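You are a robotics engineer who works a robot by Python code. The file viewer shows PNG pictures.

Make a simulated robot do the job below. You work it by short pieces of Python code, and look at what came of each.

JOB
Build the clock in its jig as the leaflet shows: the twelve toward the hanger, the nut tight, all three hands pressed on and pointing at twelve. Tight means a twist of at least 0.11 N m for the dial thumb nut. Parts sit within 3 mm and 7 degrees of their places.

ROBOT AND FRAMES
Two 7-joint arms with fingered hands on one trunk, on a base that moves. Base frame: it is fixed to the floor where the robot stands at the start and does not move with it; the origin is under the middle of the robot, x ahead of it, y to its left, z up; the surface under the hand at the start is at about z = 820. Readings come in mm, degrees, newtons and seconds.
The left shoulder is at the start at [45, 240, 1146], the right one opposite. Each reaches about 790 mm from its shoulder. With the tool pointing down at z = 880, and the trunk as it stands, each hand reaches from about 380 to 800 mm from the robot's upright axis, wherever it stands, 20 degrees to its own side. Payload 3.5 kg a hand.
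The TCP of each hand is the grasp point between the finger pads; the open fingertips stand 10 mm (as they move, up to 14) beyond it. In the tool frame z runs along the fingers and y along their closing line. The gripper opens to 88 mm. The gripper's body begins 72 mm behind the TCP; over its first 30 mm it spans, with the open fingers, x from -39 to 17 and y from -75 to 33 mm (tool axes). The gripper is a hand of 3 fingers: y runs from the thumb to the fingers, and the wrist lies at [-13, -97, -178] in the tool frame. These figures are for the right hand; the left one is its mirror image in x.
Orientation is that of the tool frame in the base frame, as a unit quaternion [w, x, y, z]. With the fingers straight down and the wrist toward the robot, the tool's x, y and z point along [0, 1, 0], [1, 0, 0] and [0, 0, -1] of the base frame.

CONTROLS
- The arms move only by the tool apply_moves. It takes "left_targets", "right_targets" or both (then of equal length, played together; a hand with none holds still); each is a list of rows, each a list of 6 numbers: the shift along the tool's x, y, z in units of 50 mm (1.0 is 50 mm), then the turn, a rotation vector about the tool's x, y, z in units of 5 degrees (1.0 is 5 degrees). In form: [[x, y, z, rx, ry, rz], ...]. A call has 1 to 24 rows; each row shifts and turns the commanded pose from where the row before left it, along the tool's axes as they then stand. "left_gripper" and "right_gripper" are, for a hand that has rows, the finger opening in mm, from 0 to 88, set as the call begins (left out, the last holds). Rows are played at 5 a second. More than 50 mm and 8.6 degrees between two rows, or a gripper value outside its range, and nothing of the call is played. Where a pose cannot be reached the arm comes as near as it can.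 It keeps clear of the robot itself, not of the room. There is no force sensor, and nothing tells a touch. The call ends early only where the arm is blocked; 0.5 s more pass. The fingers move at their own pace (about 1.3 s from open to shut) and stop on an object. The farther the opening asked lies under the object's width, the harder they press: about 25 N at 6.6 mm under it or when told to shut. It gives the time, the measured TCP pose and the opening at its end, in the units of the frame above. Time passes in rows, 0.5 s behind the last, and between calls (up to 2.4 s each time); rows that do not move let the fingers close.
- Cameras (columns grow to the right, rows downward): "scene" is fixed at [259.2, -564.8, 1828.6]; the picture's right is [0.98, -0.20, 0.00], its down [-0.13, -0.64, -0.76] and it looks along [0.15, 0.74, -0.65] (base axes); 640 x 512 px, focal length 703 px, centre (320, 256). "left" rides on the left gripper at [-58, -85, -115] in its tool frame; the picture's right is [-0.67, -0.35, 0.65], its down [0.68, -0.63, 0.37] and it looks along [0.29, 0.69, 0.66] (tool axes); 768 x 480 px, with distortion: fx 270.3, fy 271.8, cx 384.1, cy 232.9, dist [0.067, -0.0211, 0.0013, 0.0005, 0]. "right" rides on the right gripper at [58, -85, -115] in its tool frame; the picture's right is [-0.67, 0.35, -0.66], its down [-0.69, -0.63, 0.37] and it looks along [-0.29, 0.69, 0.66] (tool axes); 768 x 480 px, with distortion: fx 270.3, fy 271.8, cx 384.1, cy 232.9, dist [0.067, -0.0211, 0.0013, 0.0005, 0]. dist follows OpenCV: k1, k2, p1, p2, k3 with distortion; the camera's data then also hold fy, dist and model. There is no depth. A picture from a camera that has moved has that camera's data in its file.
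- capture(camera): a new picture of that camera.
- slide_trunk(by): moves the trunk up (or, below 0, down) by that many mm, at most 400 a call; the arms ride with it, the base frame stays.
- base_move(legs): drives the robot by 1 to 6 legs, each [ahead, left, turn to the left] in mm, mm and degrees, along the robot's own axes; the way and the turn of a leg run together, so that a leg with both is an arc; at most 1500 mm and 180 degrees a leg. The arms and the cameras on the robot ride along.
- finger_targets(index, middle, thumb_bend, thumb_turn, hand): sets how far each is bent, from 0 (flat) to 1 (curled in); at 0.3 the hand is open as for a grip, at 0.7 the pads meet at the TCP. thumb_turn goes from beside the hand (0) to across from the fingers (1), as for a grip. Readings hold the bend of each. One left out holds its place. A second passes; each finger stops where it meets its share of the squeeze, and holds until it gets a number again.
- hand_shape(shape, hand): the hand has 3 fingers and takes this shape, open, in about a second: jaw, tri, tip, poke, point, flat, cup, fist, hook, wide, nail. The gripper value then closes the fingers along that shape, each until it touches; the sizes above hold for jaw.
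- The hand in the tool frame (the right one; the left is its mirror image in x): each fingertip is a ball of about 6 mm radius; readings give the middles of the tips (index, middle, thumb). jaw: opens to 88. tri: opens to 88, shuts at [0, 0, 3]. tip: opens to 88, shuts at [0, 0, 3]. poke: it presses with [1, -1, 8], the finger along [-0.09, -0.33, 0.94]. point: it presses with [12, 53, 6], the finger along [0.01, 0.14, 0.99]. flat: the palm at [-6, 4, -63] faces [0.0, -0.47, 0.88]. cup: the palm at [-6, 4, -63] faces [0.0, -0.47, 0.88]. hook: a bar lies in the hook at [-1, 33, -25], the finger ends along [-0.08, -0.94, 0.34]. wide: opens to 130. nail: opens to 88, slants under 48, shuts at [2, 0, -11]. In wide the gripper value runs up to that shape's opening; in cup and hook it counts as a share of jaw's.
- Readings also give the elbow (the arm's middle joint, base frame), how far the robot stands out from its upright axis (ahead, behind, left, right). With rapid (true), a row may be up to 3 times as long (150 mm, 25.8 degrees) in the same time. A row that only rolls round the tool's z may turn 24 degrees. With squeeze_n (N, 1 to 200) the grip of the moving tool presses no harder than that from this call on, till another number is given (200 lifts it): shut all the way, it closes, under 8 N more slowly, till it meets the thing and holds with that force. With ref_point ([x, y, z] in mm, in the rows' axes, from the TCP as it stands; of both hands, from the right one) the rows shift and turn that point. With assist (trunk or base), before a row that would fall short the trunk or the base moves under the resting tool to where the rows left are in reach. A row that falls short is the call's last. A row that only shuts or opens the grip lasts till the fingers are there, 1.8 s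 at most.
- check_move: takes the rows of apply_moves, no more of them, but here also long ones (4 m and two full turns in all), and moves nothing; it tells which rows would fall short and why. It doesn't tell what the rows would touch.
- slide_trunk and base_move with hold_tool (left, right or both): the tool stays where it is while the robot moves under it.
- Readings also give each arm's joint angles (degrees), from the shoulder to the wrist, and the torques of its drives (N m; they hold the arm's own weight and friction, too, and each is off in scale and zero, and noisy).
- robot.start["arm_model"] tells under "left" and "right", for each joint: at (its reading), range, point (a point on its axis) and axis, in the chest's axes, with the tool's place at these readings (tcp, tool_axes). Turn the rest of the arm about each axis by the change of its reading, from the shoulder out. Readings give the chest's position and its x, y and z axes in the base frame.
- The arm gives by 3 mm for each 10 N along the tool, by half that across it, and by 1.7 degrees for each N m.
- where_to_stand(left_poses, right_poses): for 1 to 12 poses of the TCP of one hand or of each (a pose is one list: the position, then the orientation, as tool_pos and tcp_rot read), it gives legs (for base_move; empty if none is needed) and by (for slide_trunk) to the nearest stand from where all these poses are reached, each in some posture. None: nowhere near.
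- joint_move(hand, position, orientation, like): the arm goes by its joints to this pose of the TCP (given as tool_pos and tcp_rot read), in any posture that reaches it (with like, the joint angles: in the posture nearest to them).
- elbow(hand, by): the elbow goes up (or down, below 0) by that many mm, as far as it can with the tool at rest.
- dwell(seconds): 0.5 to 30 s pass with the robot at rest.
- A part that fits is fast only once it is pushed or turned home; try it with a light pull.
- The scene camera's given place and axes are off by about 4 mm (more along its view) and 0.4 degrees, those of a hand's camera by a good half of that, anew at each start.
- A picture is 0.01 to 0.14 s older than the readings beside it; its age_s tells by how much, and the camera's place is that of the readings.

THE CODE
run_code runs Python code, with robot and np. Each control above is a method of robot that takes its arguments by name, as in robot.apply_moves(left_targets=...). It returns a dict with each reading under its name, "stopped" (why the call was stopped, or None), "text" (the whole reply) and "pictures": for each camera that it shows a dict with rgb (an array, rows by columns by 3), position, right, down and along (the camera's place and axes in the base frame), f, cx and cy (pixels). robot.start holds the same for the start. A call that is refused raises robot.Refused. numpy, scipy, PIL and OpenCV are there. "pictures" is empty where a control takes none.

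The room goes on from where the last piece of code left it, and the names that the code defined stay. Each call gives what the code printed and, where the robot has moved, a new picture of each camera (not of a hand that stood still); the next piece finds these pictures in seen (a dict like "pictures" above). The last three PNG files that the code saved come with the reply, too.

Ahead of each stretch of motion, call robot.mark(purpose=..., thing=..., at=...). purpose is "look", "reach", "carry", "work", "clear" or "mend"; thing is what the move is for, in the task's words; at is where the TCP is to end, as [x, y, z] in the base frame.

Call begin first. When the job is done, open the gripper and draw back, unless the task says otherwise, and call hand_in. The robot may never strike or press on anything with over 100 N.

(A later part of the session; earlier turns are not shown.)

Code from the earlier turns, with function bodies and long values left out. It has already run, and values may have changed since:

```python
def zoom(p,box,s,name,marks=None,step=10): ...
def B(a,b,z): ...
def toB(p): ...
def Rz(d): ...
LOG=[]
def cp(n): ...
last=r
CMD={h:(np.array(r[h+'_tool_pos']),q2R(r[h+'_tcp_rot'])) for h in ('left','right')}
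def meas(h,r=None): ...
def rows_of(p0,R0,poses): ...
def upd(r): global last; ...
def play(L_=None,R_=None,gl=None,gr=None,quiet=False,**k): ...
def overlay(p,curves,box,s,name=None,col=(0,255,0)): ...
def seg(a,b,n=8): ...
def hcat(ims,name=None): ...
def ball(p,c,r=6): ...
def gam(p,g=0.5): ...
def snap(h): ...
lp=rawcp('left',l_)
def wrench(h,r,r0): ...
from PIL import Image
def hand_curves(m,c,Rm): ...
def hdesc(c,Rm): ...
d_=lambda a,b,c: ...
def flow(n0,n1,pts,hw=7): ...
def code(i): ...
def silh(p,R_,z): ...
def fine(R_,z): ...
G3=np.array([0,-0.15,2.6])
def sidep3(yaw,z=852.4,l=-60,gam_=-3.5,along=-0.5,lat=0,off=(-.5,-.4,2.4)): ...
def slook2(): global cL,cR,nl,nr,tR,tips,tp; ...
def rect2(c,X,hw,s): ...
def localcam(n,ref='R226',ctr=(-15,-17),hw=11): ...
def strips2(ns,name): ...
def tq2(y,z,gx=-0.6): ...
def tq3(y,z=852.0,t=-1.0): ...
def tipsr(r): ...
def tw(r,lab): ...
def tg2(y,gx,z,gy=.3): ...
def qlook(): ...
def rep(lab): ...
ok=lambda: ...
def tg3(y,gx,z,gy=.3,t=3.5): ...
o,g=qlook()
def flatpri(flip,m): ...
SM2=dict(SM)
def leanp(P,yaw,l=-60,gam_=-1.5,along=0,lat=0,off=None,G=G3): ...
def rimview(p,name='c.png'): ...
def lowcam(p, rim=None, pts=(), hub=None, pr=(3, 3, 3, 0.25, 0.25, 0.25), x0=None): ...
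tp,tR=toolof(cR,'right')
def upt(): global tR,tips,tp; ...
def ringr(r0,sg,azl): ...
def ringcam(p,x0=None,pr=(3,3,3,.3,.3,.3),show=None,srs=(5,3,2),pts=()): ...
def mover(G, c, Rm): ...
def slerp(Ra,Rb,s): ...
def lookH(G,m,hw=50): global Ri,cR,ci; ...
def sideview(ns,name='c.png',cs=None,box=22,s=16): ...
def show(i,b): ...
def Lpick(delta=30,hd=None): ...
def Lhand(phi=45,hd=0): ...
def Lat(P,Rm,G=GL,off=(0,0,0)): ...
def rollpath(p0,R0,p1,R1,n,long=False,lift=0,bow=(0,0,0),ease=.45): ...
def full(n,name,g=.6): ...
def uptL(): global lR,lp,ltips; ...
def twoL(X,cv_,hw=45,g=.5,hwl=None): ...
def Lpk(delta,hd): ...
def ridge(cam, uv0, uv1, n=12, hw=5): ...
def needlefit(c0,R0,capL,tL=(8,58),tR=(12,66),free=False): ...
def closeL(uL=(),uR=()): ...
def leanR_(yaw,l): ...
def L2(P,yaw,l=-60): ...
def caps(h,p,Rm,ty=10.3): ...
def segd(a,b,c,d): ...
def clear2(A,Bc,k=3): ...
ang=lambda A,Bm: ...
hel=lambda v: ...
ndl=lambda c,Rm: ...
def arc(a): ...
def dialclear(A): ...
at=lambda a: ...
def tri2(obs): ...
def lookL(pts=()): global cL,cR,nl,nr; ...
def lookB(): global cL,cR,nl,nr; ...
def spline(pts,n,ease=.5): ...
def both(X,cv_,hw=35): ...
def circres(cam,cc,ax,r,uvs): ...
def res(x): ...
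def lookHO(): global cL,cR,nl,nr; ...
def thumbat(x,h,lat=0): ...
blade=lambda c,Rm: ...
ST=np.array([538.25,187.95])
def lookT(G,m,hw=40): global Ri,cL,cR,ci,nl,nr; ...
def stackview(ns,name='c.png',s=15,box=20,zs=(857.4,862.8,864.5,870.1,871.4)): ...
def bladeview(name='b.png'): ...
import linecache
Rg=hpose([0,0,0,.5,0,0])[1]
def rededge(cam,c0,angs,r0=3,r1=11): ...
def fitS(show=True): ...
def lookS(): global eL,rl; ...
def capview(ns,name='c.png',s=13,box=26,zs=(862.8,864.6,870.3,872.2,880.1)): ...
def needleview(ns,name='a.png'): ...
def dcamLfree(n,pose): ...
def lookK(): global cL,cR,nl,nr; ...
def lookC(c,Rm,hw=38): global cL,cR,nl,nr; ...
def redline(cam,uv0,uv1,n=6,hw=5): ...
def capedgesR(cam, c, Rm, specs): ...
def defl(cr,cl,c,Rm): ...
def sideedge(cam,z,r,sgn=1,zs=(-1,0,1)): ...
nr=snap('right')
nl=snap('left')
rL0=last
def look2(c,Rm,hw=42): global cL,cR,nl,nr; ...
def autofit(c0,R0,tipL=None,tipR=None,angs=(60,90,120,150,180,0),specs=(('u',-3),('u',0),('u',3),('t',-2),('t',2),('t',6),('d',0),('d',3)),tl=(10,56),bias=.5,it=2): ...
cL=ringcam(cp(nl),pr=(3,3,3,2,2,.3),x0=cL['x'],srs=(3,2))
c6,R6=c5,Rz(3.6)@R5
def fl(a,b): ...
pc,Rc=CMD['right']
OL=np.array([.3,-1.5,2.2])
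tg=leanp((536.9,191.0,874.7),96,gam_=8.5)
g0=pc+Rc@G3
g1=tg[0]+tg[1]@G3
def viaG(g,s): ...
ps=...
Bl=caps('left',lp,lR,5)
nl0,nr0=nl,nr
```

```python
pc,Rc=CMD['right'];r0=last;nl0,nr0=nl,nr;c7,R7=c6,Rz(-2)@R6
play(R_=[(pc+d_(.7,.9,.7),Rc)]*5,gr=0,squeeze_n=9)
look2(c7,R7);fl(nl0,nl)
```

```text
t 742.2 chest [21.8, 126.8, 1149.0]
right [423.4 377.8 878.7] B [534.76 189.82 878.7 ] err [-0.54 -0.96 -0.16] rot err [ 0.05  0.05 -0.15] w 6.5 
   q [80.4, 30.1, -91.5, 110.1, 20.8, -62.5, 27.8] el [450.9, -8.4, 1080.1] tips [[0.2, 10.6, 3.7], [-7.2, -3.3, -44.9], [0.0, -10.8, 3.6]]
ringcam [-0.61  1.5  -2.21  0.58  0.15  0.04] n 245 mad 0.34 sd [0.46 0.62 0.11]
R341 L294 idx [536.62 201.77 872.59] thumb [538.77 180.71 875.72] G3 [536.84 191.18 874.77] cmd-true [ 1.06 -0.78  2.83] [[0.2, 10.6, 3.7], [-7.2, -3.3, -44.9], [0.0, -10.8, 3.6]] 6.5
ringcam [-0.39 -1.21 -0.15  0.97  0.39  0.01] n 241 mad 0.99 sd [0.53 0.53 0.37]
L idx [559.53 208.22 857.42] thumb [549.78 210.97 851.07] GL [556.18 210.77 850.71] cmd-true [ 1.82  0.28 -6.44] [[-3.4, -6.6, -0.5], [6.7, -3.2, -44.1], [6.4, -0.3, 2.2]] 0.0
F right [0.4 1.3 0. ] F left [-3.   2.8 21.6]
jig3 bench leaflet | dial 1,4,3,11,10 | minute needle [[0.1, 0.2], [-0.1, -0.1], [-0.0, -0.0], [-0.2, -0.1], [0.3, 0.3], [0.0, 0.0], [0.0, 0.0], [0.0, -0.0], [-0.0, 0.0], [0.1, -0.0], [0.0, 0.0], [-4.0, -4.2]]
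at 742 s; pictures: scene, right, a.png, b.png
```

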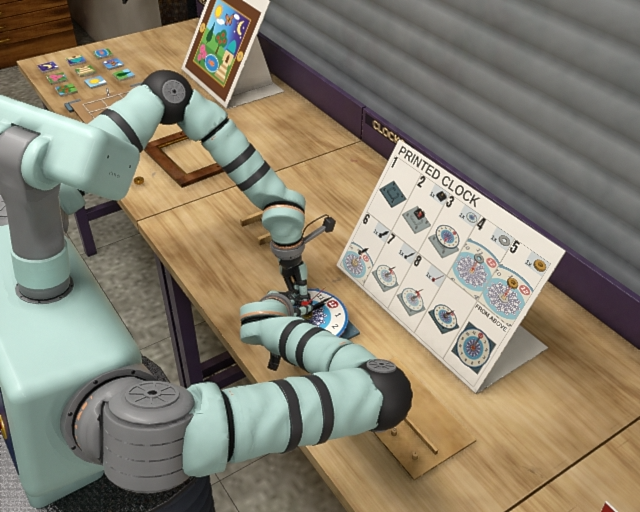

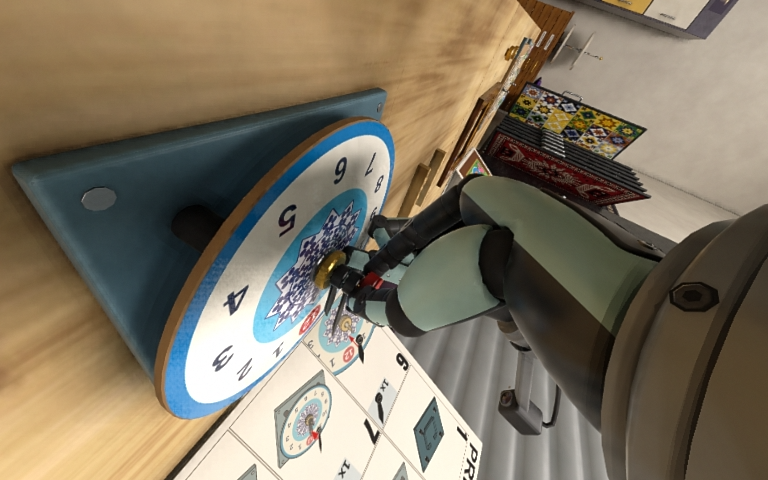

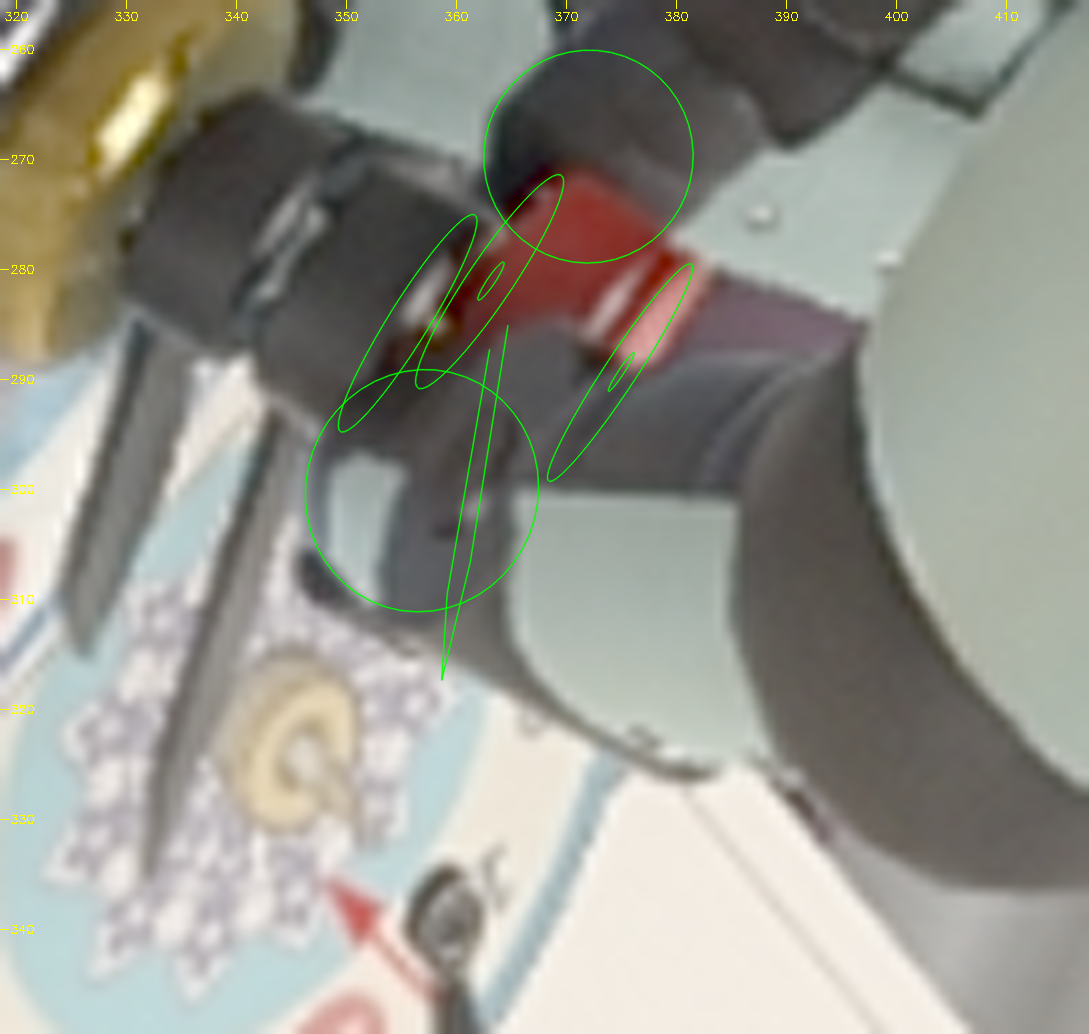

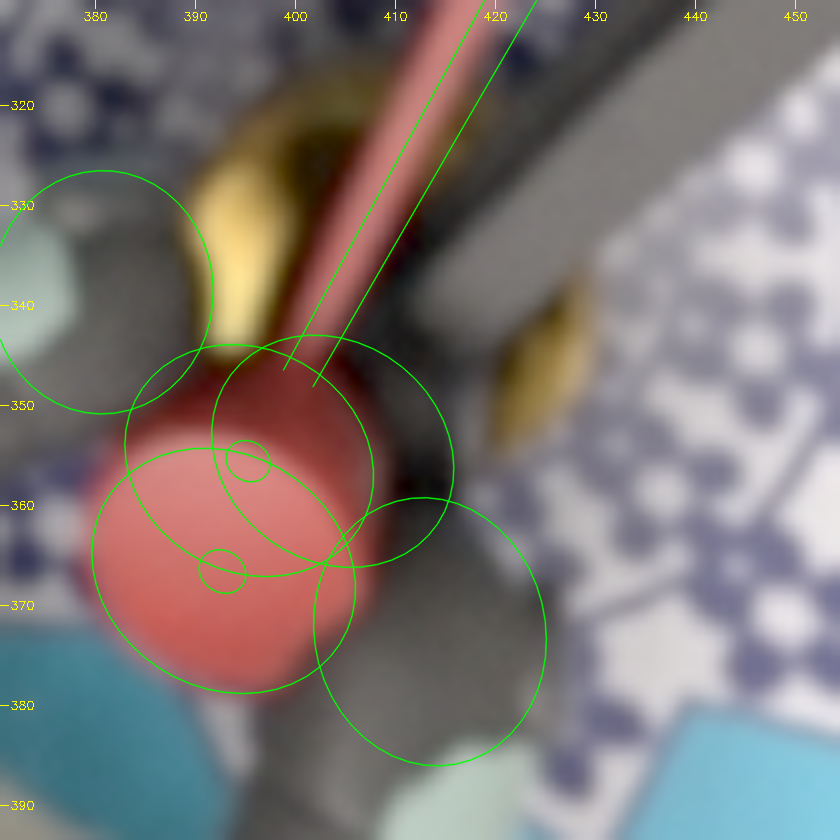

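```python
pc,Rc=CMD['right'];pl,Rl=CMD['left'];nl0,nr0=nl,nr;c8,R8=c6,Rz(1.3)@R6;GS=(tR.T@(c8-tp),tR.T@R8)
robot.mark(purpose='mend',thing='second hand (stuck off centre), pull it off the pin',at=[float(v) for v in pc+[0,0,7]])
play(R_=[(pc+d_(-.4,0,-.2),Rc),(pc+d_(-.7,0,0),Rc)]+[(pc+d_(-.7,0,z),Rc) for z in (1.5,3.5,5.5,7)],L_=[(pl+d_(.2,.3,-z),Rl) for z in (1.5,3,4)],squeeze_n=25)
look2(c8,R8);fl(nl0,nl);print('by G',hdesc(tp+tR@GS[0],tR@GS[1]))
```

```text
t 743.9 chest [21.6, 126.4, 1148.9]
left [434.5 407.4 852.3] B [556.22 213.03 852.3 ] err [-1.73 -1.   10.3 ] rot err [ 0.66  0.23 -0.27] w 0.0 
   q [114.0, 42.0, -131.0, 95.0, -67.3, 41.3, -51.8] el [223.8, 536.1, 1257.0] tips [[-3.4, -6.6, -0.5], [7.6, -3.4, -44.5], [6.8, -2.1, 3.1]]
right [423.2 377.8 881.3] B [534.58 189.89 881.3 ] err [-0.09 -0.7  -4.56] rot err [-0.02  0.3  -0.16] w 6.1 
   q [81.0, 30.3, -91.2, 110.3, 21.8, -62.5, 27.6] el [454.1, -7.2, 1083.6] tips [[0.8, 9.0, 2.8], [-7.3, -1.7, -49.0], [4.2, -8.1, 2.0]]
ringcam [ 0.51  1.04 -4.81  1.21  0.4   0.01] n 255 mad 0.32 sd [0.46 0.61 0.11]
R342 L295 idx [536.19 199.96 876.52] thumb [535.58 182.52 876.14] G3 [537.34 191.05 878.45] cmd-true [-0.14 -0.65  6.15] [[0.8, 9.0, 2.8], [-7.3, -1.7, -49.0], [4.2, -8.1, 2.0]] 6.1
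ringcam [-0.02 -2.54 -0.4   1.69  0.42  0.03] n 247 mad 0.89 sd [0.51 0.53 0.36]
L idx [560.   208.95 856.23] thumb [549.84 209.85 850.46] GL [556.65 211.6  849.55] cmd-true [ 1.55 -0.25 -9.29] [[-3.4, -6.6, -0.5], [7.6, -3.4, -44.5], [6.8, -2.1, 3.1]] 0.0
F right [  3.7   3.2 -12. ] F left [-6.4  3.7 35.3]
jig3 bench leaflet | dial 1,4,3,11,10 | minute needle [[2.1, 3.6], [1.9, 3.6], [0.7, 1.4], [1.3, 1.4], [-2.4, -2.4], [1.8, 4.3], [-0.2, 5.3], [0.7, 5.9], [0.6, 2.3], [1.0, 1.2], [1.2, 3.2], [1.6, 3.0]]
by G foot [536.5  190.89 876.38] heading 20.8 blade rise 0.9 axis [ 0.01 -0.07  1.  ]
at 744 s; pictures: scene, right, a.png, b.png
```

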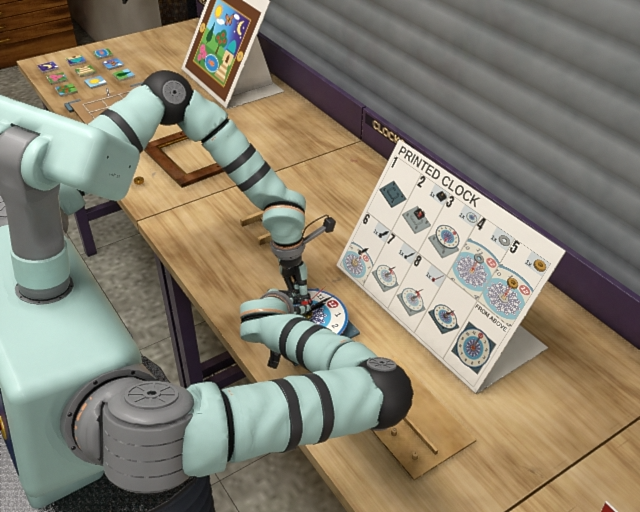

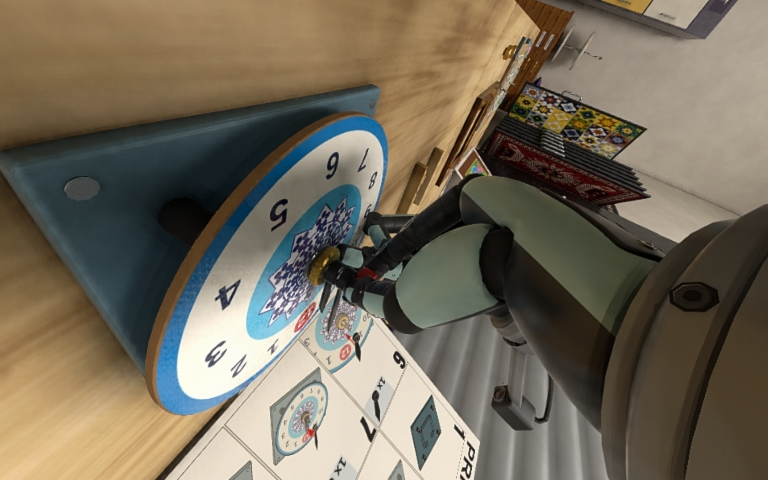

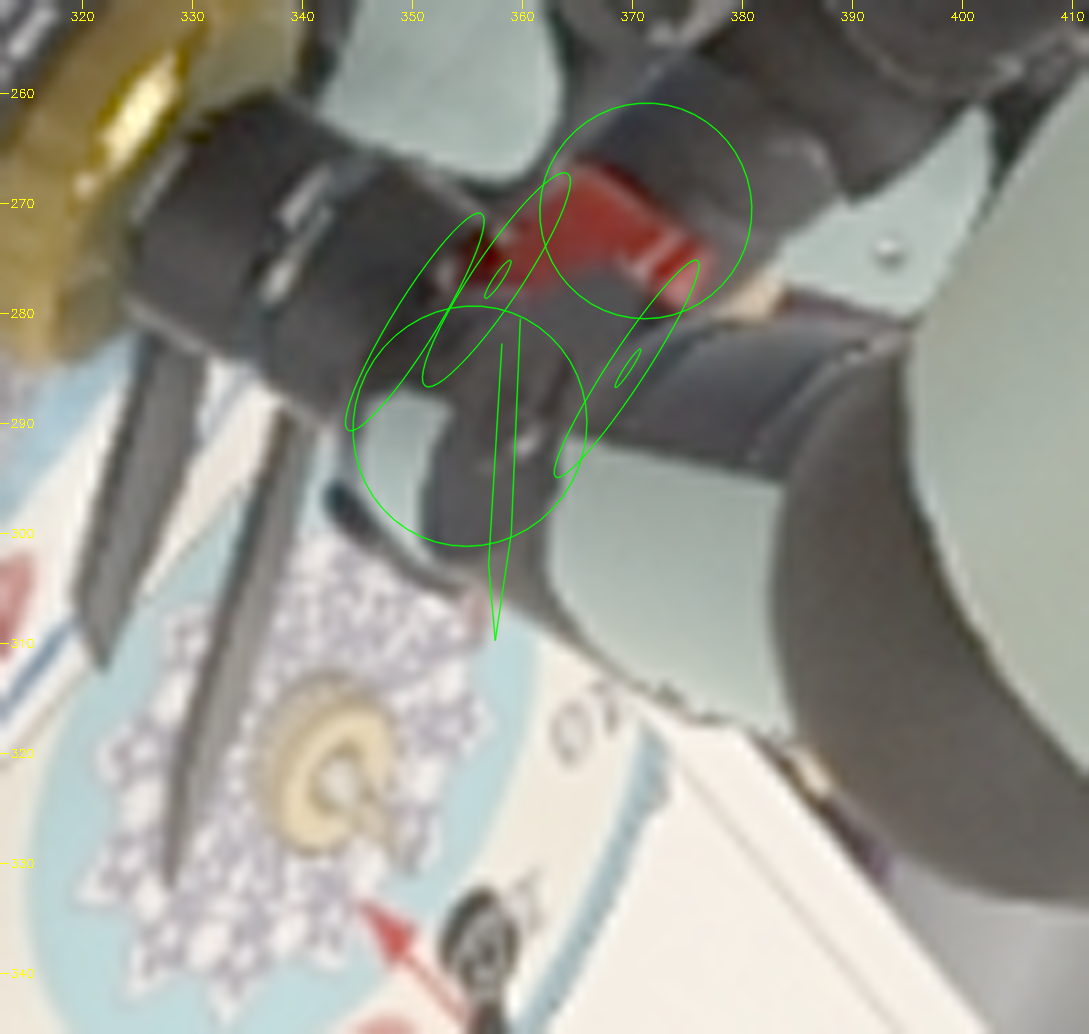

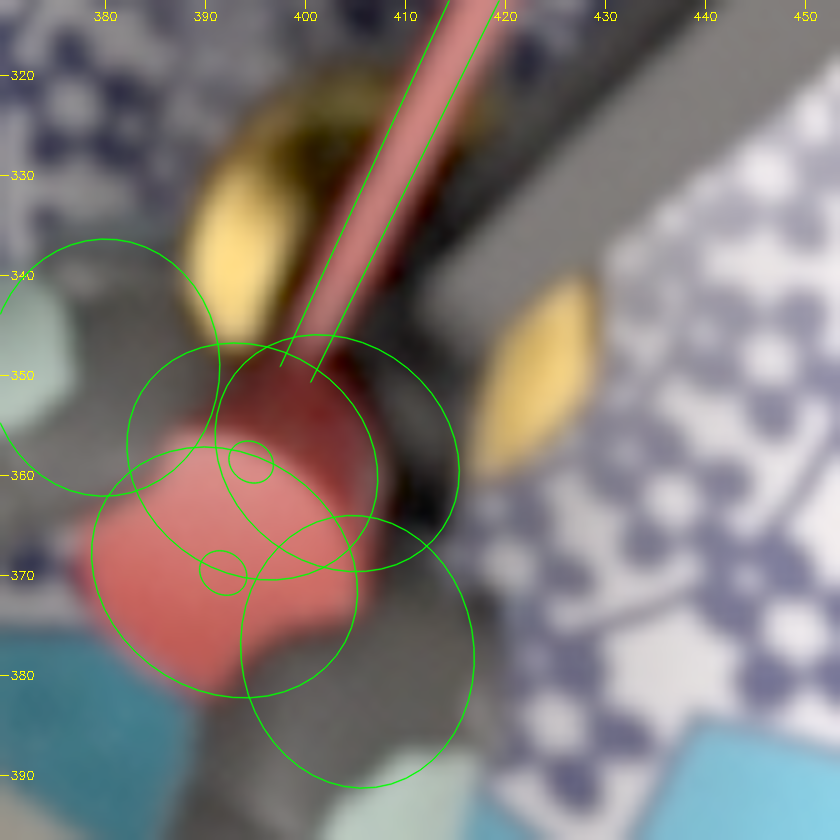

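```python
nl0,nr0=nl,nr
o=robot.capture(camera='right');print({k:o[k] for k in ('t','right_tool_pos','right_fingertips','left_fingertips')});print(wrench('right',o,r0).round(1),wrench('left',o,rL0).round(1))
nr=snap('right');nl=snap('left');fl(nl0,nl)
print(flow(nr0,nr,[(368,272),(372,276),(350,295),(335,270),(327,262),(285,212)],hw=5).round(2).tolist())
Image.fromarray(np.vstack([hcat([zoom(gam(cp(n),.55),(315,245,400,320),8,None) for n in (nr0,nr)]),hcat([zoom(gam(cp(n),.6),(360,320,445,395),8,None) for n in (nl0,nl)])])).save('a.png')
```

```text
Traceback (most recent call last):
  File "code658", line 2, in <module>
    o=robot.capture(camera='right');print({k:o[k] for k in ('t','right_tool_pos','right_fingertips','left_fingertips')});print(wrench('right',o,r0).round(1),wrench('left',o,rL0).round(1))
                                             ~^^^
KeyError: 't'
at 746 s; pictures: none, as the robot has not moved
```

```python
nr=snap('right');nl=snap('left');fl(nl0,nl)
print(flow(nr0,nr,[(368,272),(372,276),(350,295),(335,270),(327,262),(285,212)],hw=5).round(2).tolist())
Image.fromarray(np.vstack([hcat([zoom(gam(cp(n),.55),(315,245,400,320),8,None) for n in (nr0,nr)]),hcat([zoom(gam(cp(n),.6),(360,320,445,395),8,None) for n in (nl0,nl)])])).save('a.png')
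```

```text
jig3 bench leaflet | dial 1,4,3,11,10 | minute needle [[3.9, 3.1], [3.5, 3.2], [1.2, 1.8], [2.0, 0.9], [0.8, -1.2], [2.4, 3.1], [2.3, 2.9], [2.6, 2.3], [1.8, 3.2], [2.0, 2.9], [3.0, 4.0], [2.3, 4.1]]
[[3.6700000762939453, -0.1599999964237213], [26.200000762939453, 1.2999999523162842], [10.140000343322754, 17.979999542236328], [-20.459999084472656, 2.8299999237060547], [19.6200008392334, -0.15000000596046448], [-1.0399999618530273, -0.8700000047683716]]
at 749 s; pictures: a.png
```

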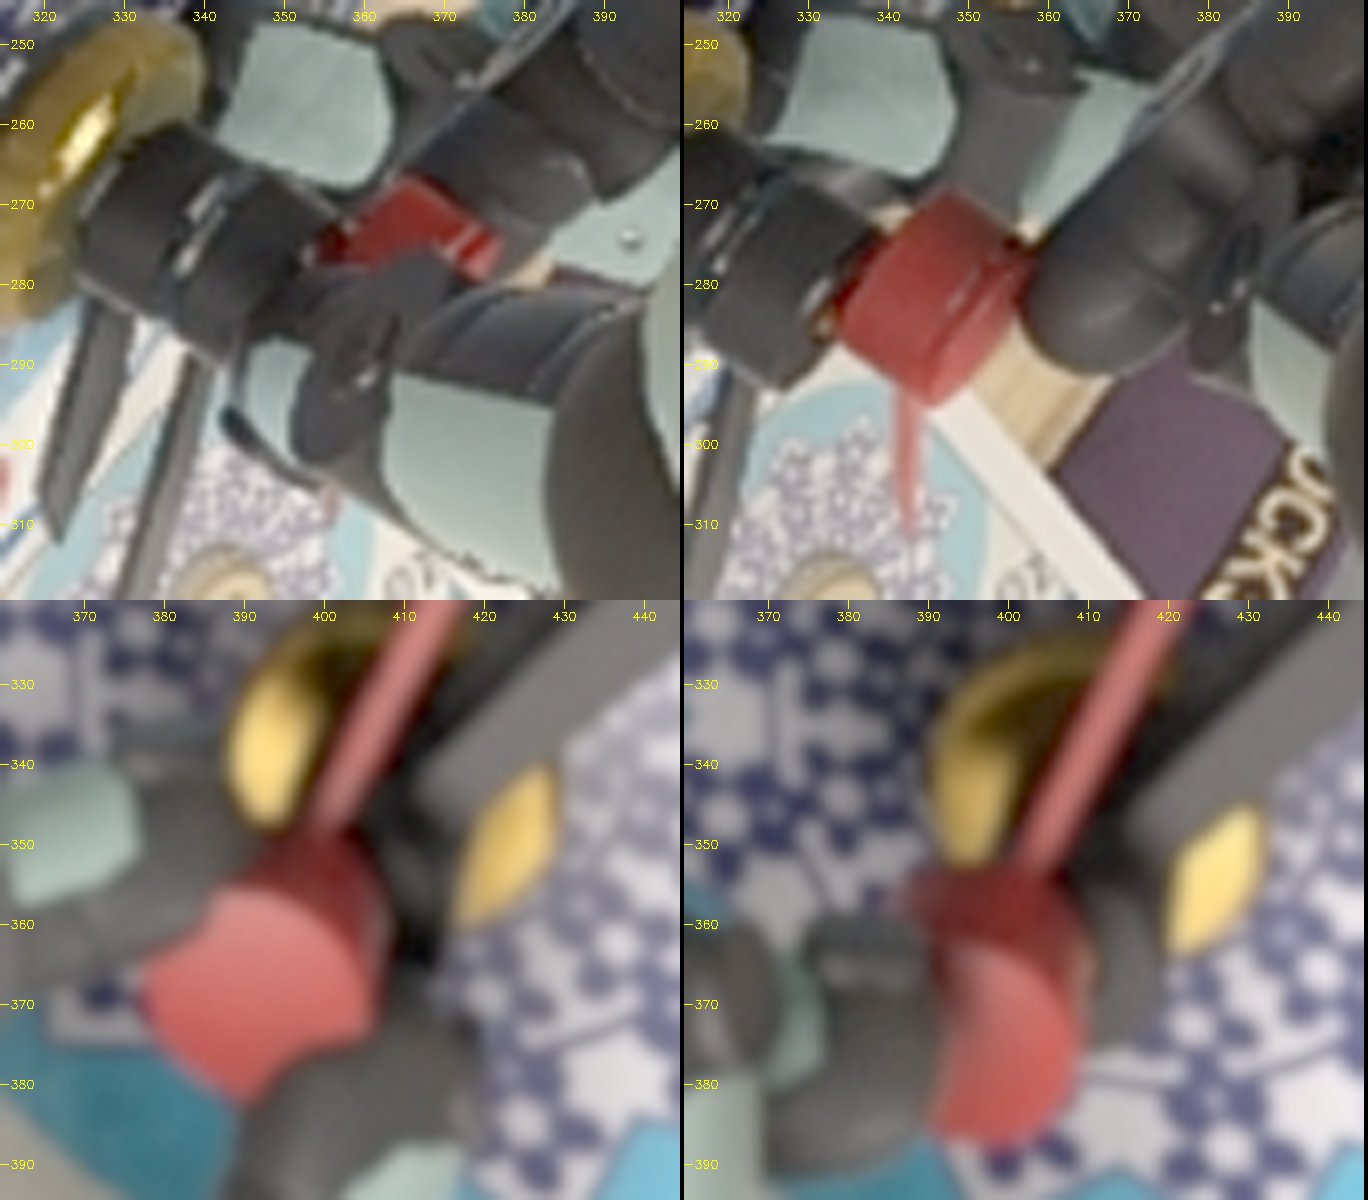

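```python
upd(robot.dwell(seconds=.5));look2(c8,R8)
Image.fromarray(overlay(gam(cL,.6),hand_curves(SM2,c8,R8)[:1]+[ball(cL,ltips[k],5.5) for k in (0,2)]+[seg(B(*ST,865.4),B(*ST,865.4)+Rg[:,0]*66)],(340,220,520,420),5)).save('c.png')
```

```text
ringcam [-0.41  2.52 -1.28  0.09  0.    0.05] n 267 mad 0.38 sd [0.43 0.62 0.11]
R344 L297 idx [535.1  197.12 885.43] thumb [531.97 208.06 892.65] G3 [537.3  198.14 886.33] cmd-true [-0.1  -7.74 -1.73] [[2.0, -0.8, 1.1], [-7.6, -0.7, -50.0], [-4.6, 9.3, -4.9]] 3.8
ringcam [-0.14  1.23 -0.3   0.61  0.07 -0.02] n 265 mad 1.04 sd [0.48 0.52 0.33]
L idx [560.4  211.21 855.07] thumb [551.85 212.65 848.95] GL [557.06 213.73 848.34] cmd-true [ 1.14 -2.37 -8.07] [[-3.4, -6.6, -0.5], [7.0, -4.4, -45.7], [5.2, -1.4, 2.9]] 0.0
F right [ 3.1 16.   2.6] F left [-3.7  2.7 28.6]
at 752 s; pictures: scene, right, a.png, b.png, c.png
```

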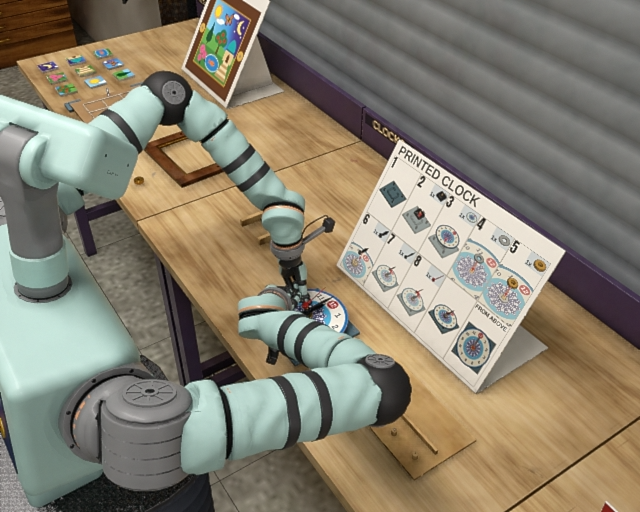

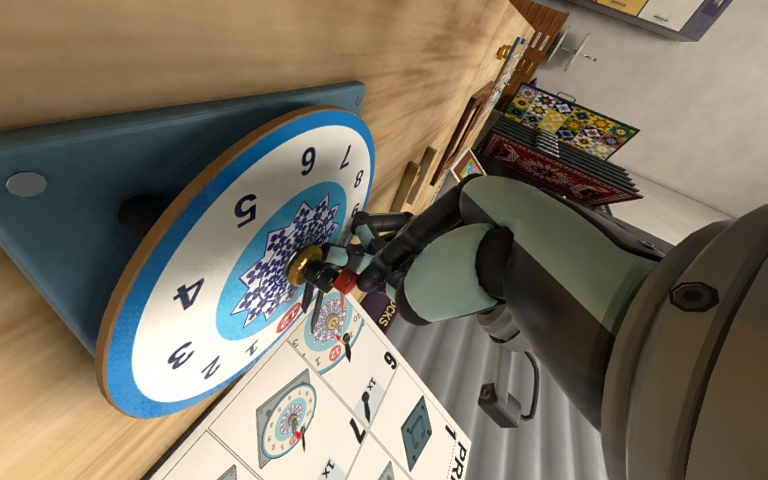

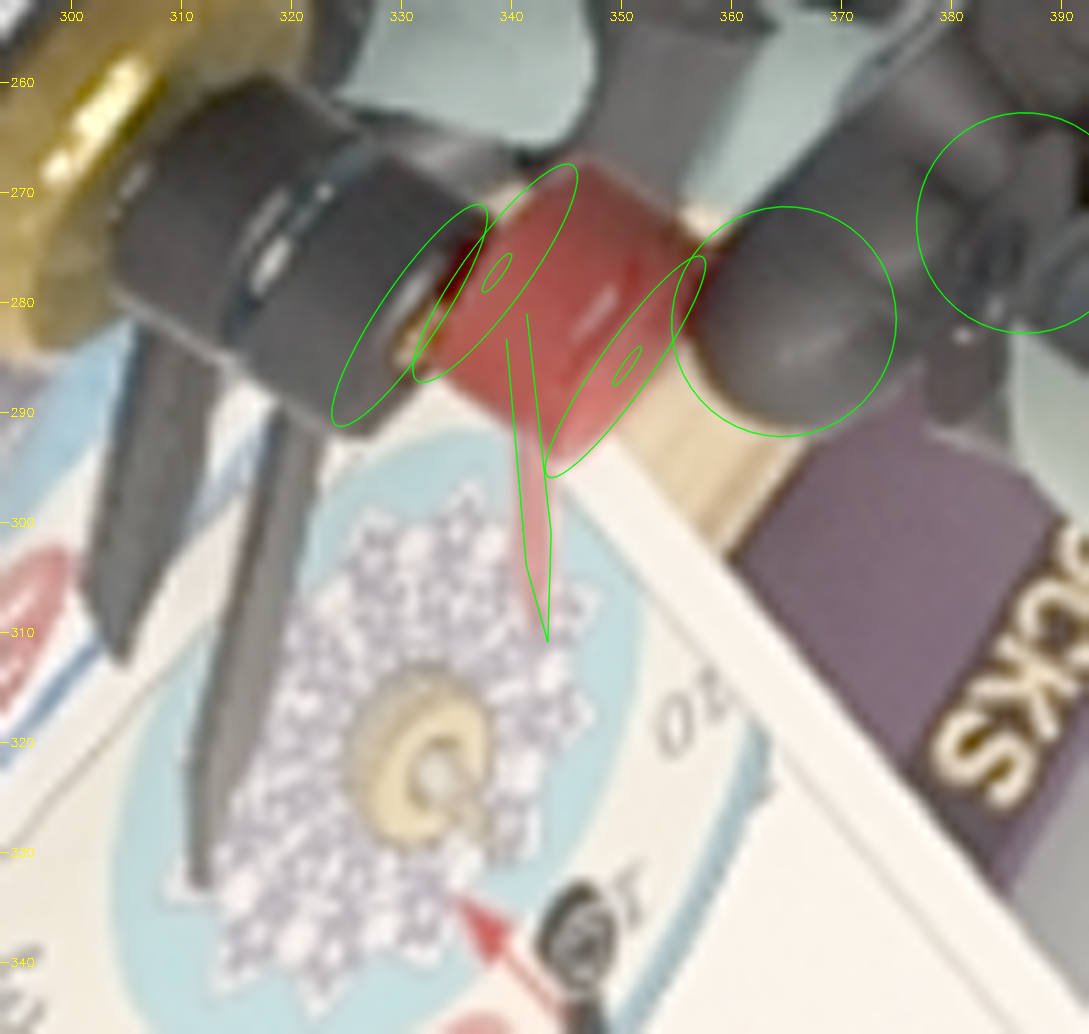

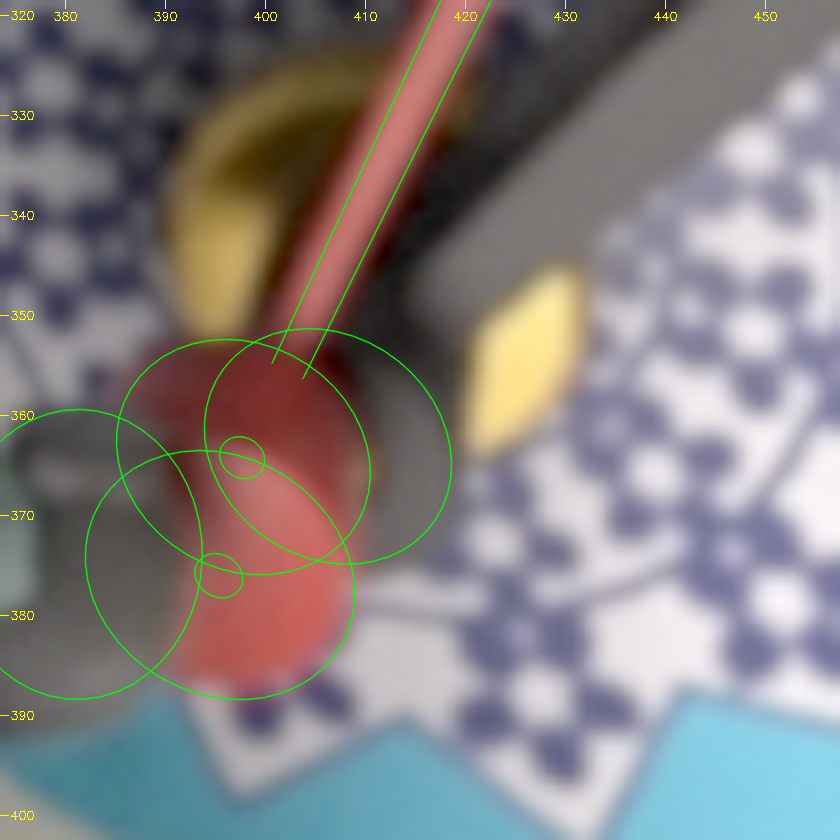

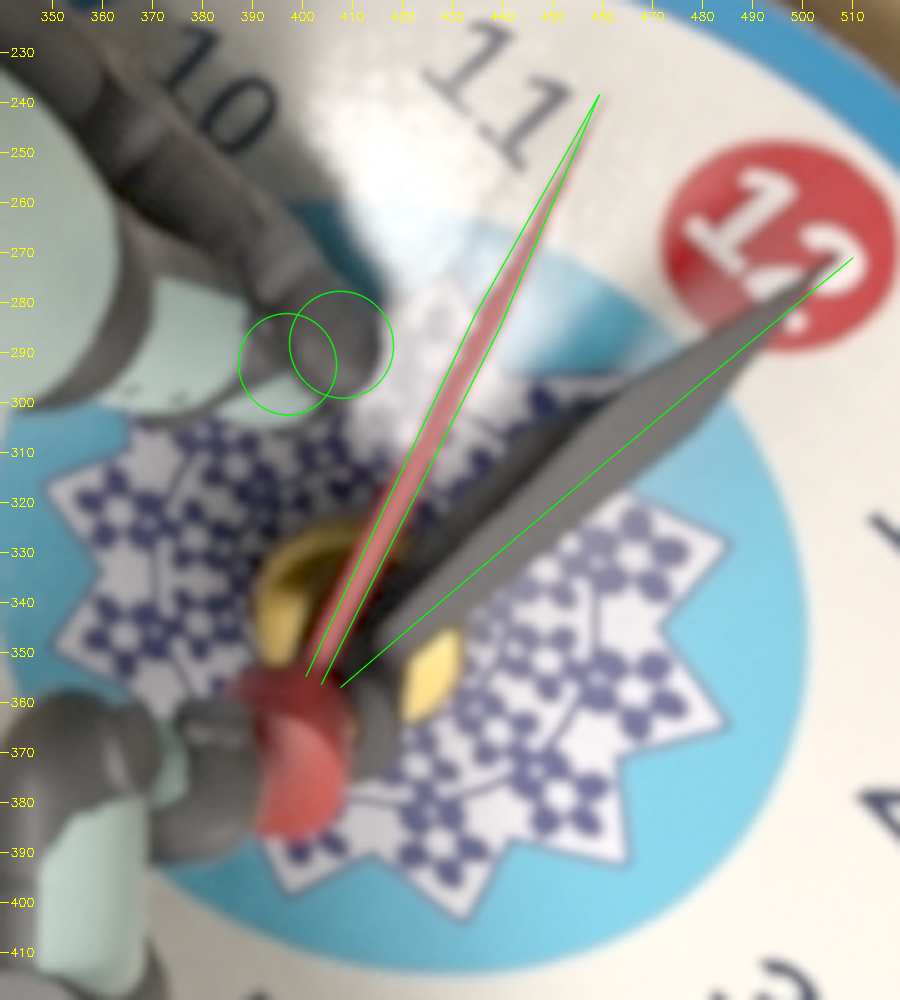

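```python
nl0,nr0=nl,nr;nr=snap('right');nl=snap('left');fl(nl0,nl)
for r in (r0,LOG[-3],LOG[-2],LOG[-1]):print(r['t'],r['right_joint angles'],r['right_joint torques'],r['chest position'],r['right_bend'],toB(np.array(r['right_elbow'])).round())
Image.fromarray(hcat([zoom(gam(cp(n),.5),(320,225,430,335),7,None) for n in (nr0,nr)])).save('a.png')
Image.fromarray(zoom(gam(cp(nl),.6),(230,300,450,480),6,None)).save('b.png')
sc=robot.capture(camera='scene')['pictures']['scene'];Image.fromarray(zoom(gam(sc,.7),(220,250,400,430),6,None)).save('c.png')
```

```text
jig3 bench leaflet | dial 1,4,3,11,10 | minute needle [[-0.9, -1.7], [-0.3, -0.6], [0.4, -0.8], [3.2, 0.7], [-14.6, -14.0], [0.0, 0.9], [-0.2, 0.4], [-0.3, 0.8], [-0.2, 0.2], [-0.6, 0.4], [-0.7, 0.2], [0.2, 0.3]]
738.1 [80.3, 30.2, -91.5, 110.3, 20.6, -62.6, 27.9] [11.31, 1.75, 7.33, 0.84, -0.31, -0.2, 0.08] [21.9, 126.7, 1149.0] [0.61, 0.93, 0.61, 1.0] [ 419. -180. 1080.]
742.2 [80.4, 30.1, -91.5, 110.1, 20.8, -62.5, 27.8] [11.65, 2.68, 7.42, 0.75, -0.15, -0.25, 0.06] [21.8, 126.8, 1149.0] [0.64, 0.97, 0.67, 1.0] [ 414. -178. 1080.]
743.9 [81.0, 30.3, -91.2, 110.3, 21.8, -62.5, 27.6] [16.56, 2.37, 11.26, 2.52, -1.52, -0.79, -0.13] [21.6, 126.4, 1148.9] [0.66, 1.0, 0.67, 1.0] [ 418. -178. 1084.]
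751.6 [81.4, 30.2, -90.6, 110.6, 21.7, -62.7, 27.5] [7.99, 8.04, 3.21, -0.69, 1.24, -1.49, 0.09] [19.2, 126.0, 1148.7] [0.73, 1.0, 0.76, 1.0] [ 417. -177. 1086.]
at 756 s; pictures: a.png, b.png, c.png
```

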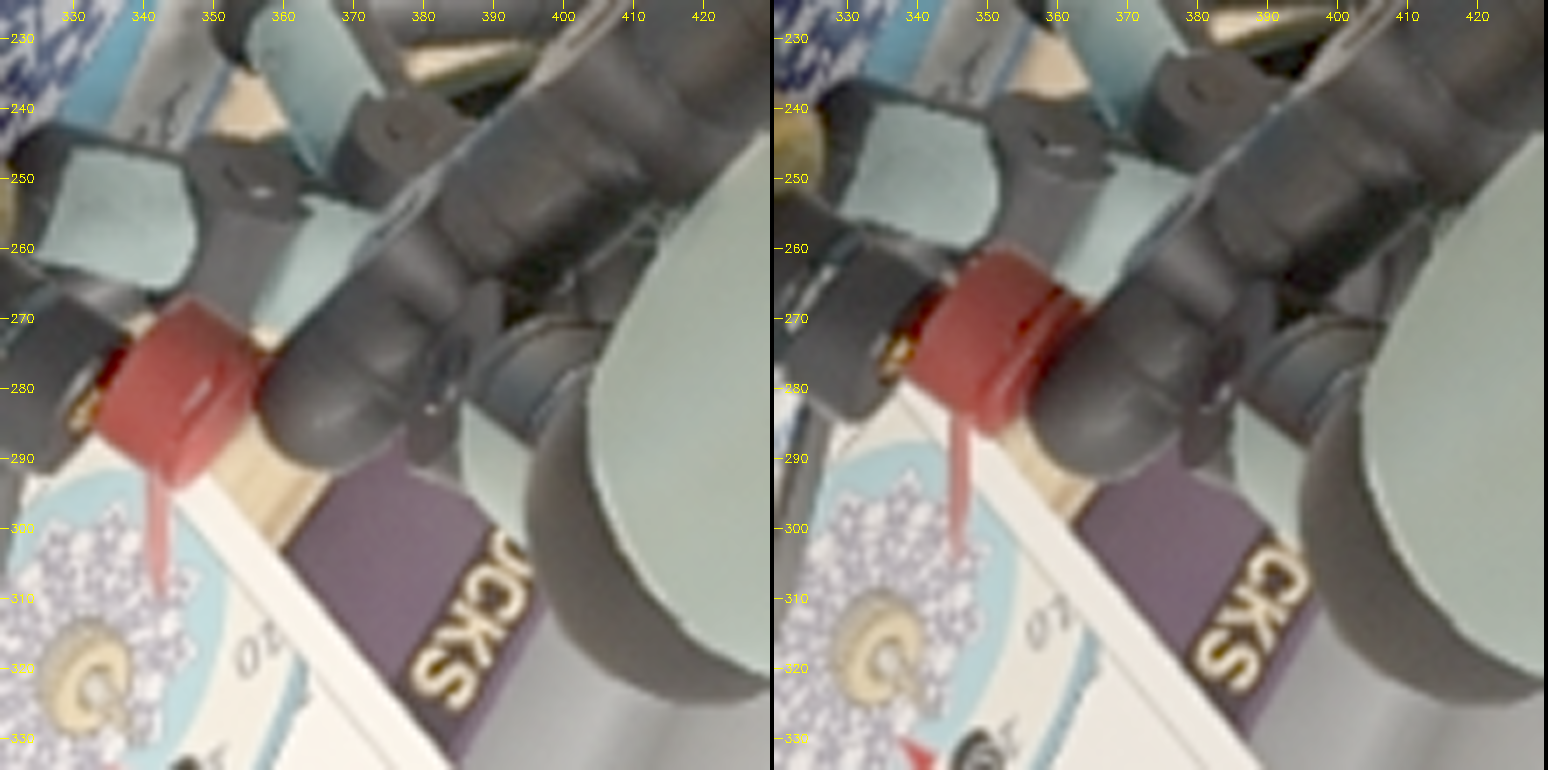

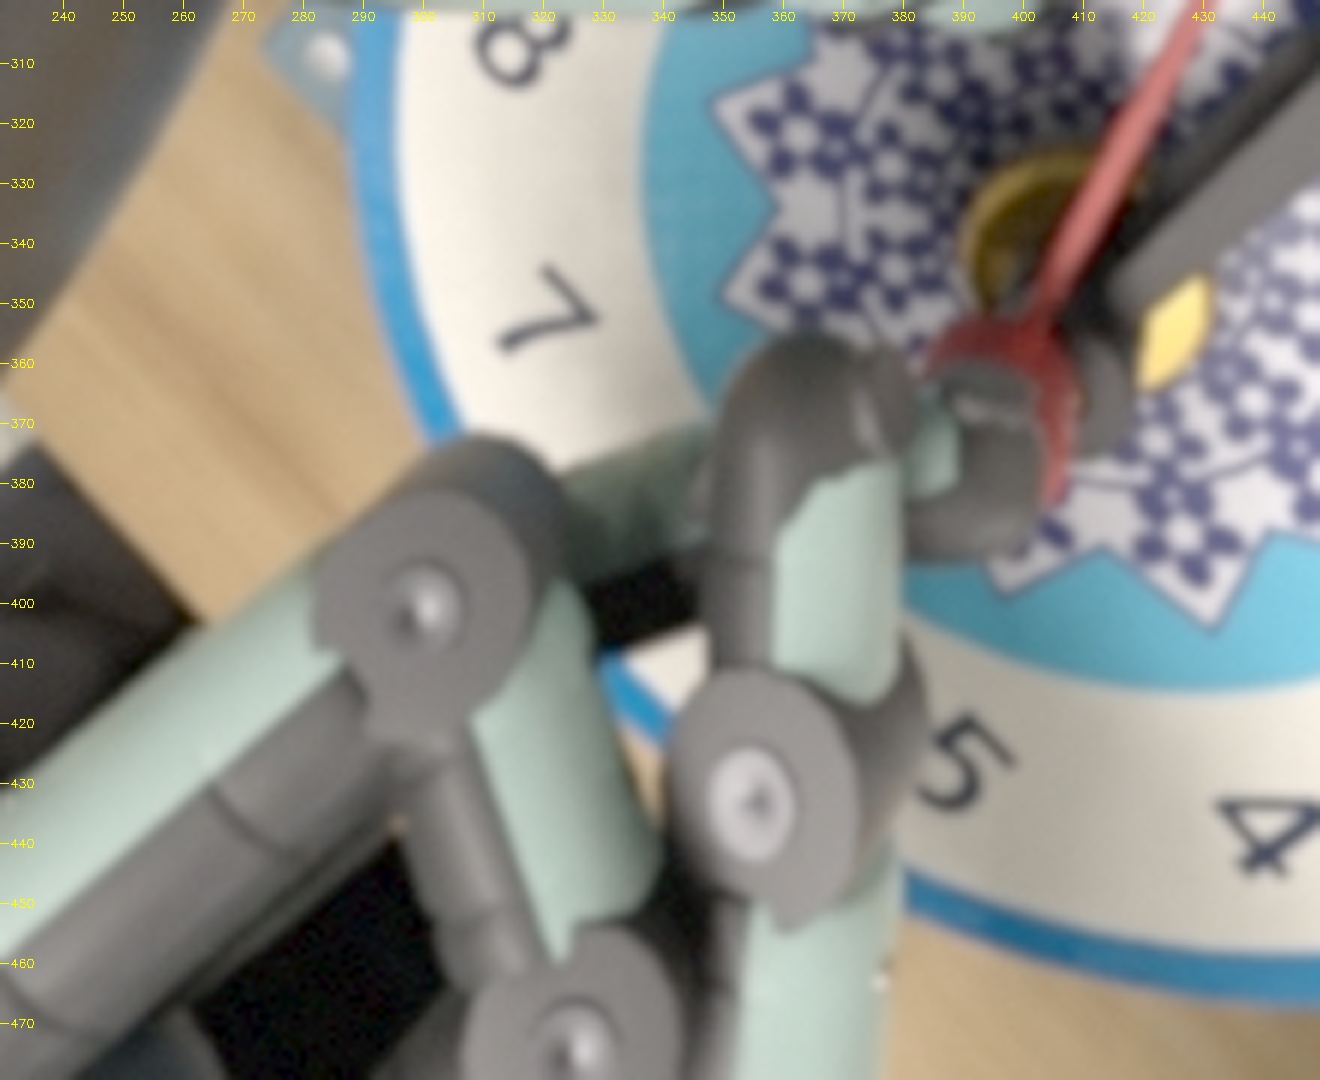

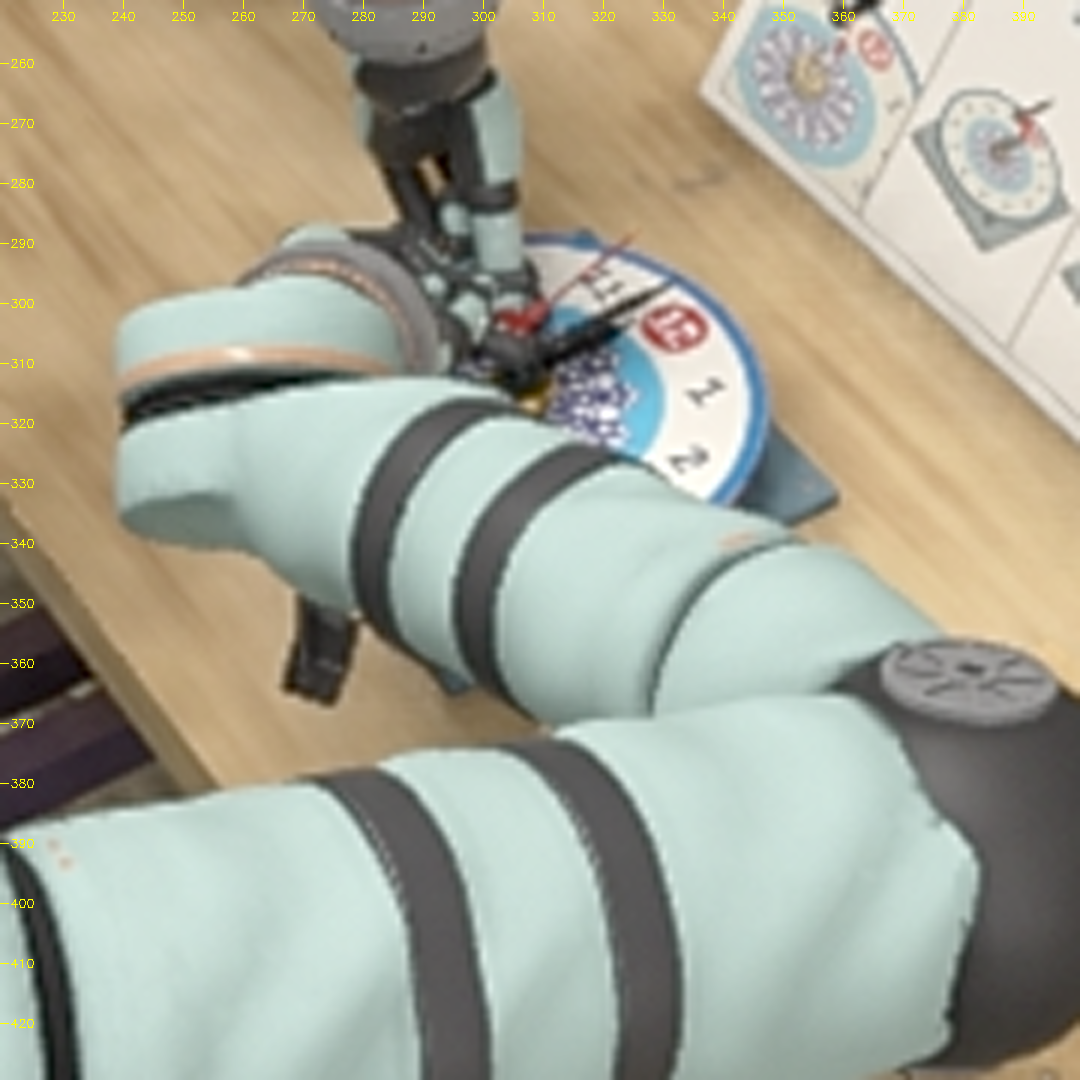

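```python
pc,Rc=CMD['right'];OL=np.array([.8,-.9,2.7]);tg=leanp((536.5,191.0,874.6),96,gam_=8.5);print(toB(pc+Rc@G3),toB(tg[0]+tg[1]@G3))
robot.mark(purpose='mend',thing='second hand (stuck off centre), grip its cap for a quick pull',at=[float(v) for v in tg[0]])
up=pc+d_(0,1,5)
ps=[(up,Rc),(up+d_(0,-.3,.3),Rc)]+[(up+(tg[0]-up)*s,slerp(Rc,tg[1],s)) for s in (.1,.35,.65,.9,1)]
nl0,nr0=nl,nr
play(R_=ps,gr=20)
look2(c7,R7);fl(nl0,nl)
```

```text
[537.2 190.4 884.6] [537.3 190.1 877.3]
t 757.5 chest [22.2, 125.1, 1148.7]
right [422.9 377.3 878.5] B [534.11 189.54 878.5 ] err [-0.6  -0.96 -0.06] rot err [ 0.2   0.08 -0.19] w 16.2 
   q [81.2, 30.3, -91.8, 110.3, 21.0, -62.5, 28.4] el [454.7, -7.0, 1082.5] tips [[0.9, 15.4, 3.7], [-7.5, -3.1, -40.3], [0.0, -17.0, 2.5]]
ringcam [-0.86  1.33 -2.8   0.61  0.2   0.04] n 250 mad 0.36 sd [0.46 0.61 0.11]
R346 L299 idx [536.65 206.59 872.49] thumb [539.32 174.78 878.26] G3 [537.7  191.39 875.92] cmd-true [-0.4  -1.29  1.38] [[0.9, 15.4, 3.7], [-7.5, -3.1, -40.3], [0.0, -17.0, 2.5]] 16.2
ringcam [ 0.22 -0.98 -0.16  1.01  0.31  0.01] n 241 mad 0.94 sd [0.51 0.52 0.35]
L idx [560.55 210.42 855.23] thumb [552.   211.92 849.13] GL [557.21 213.   848.53] cmd-true [ 0.99 -1.65 -8.26] [[-3.4, -6.6, -0.5], [7.0, -4.4, -45.7], [5.2, -1.4, 2.9]] 0.0
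F right [ 0.4  0.5 -0.7] F left [-3.   6.1 26.8]
jig3 bench leaflet | dial 1,4,3,11,10 | minute needle [[-1.4, -2.0], [-0.9, -1.3], [-0.7, -0.8], [-0.3, 0.2], [-0.5, 0.5], [-0.6, -1.4], [-0.2, -0.5], [-0.1, -0.7], [-0.8, -0.9], [-0.6, -0.9], [-0.8, -1.5], [-0.6, -1.4]]
at 758 s; pictures: scene, right, a.png, b.png
```

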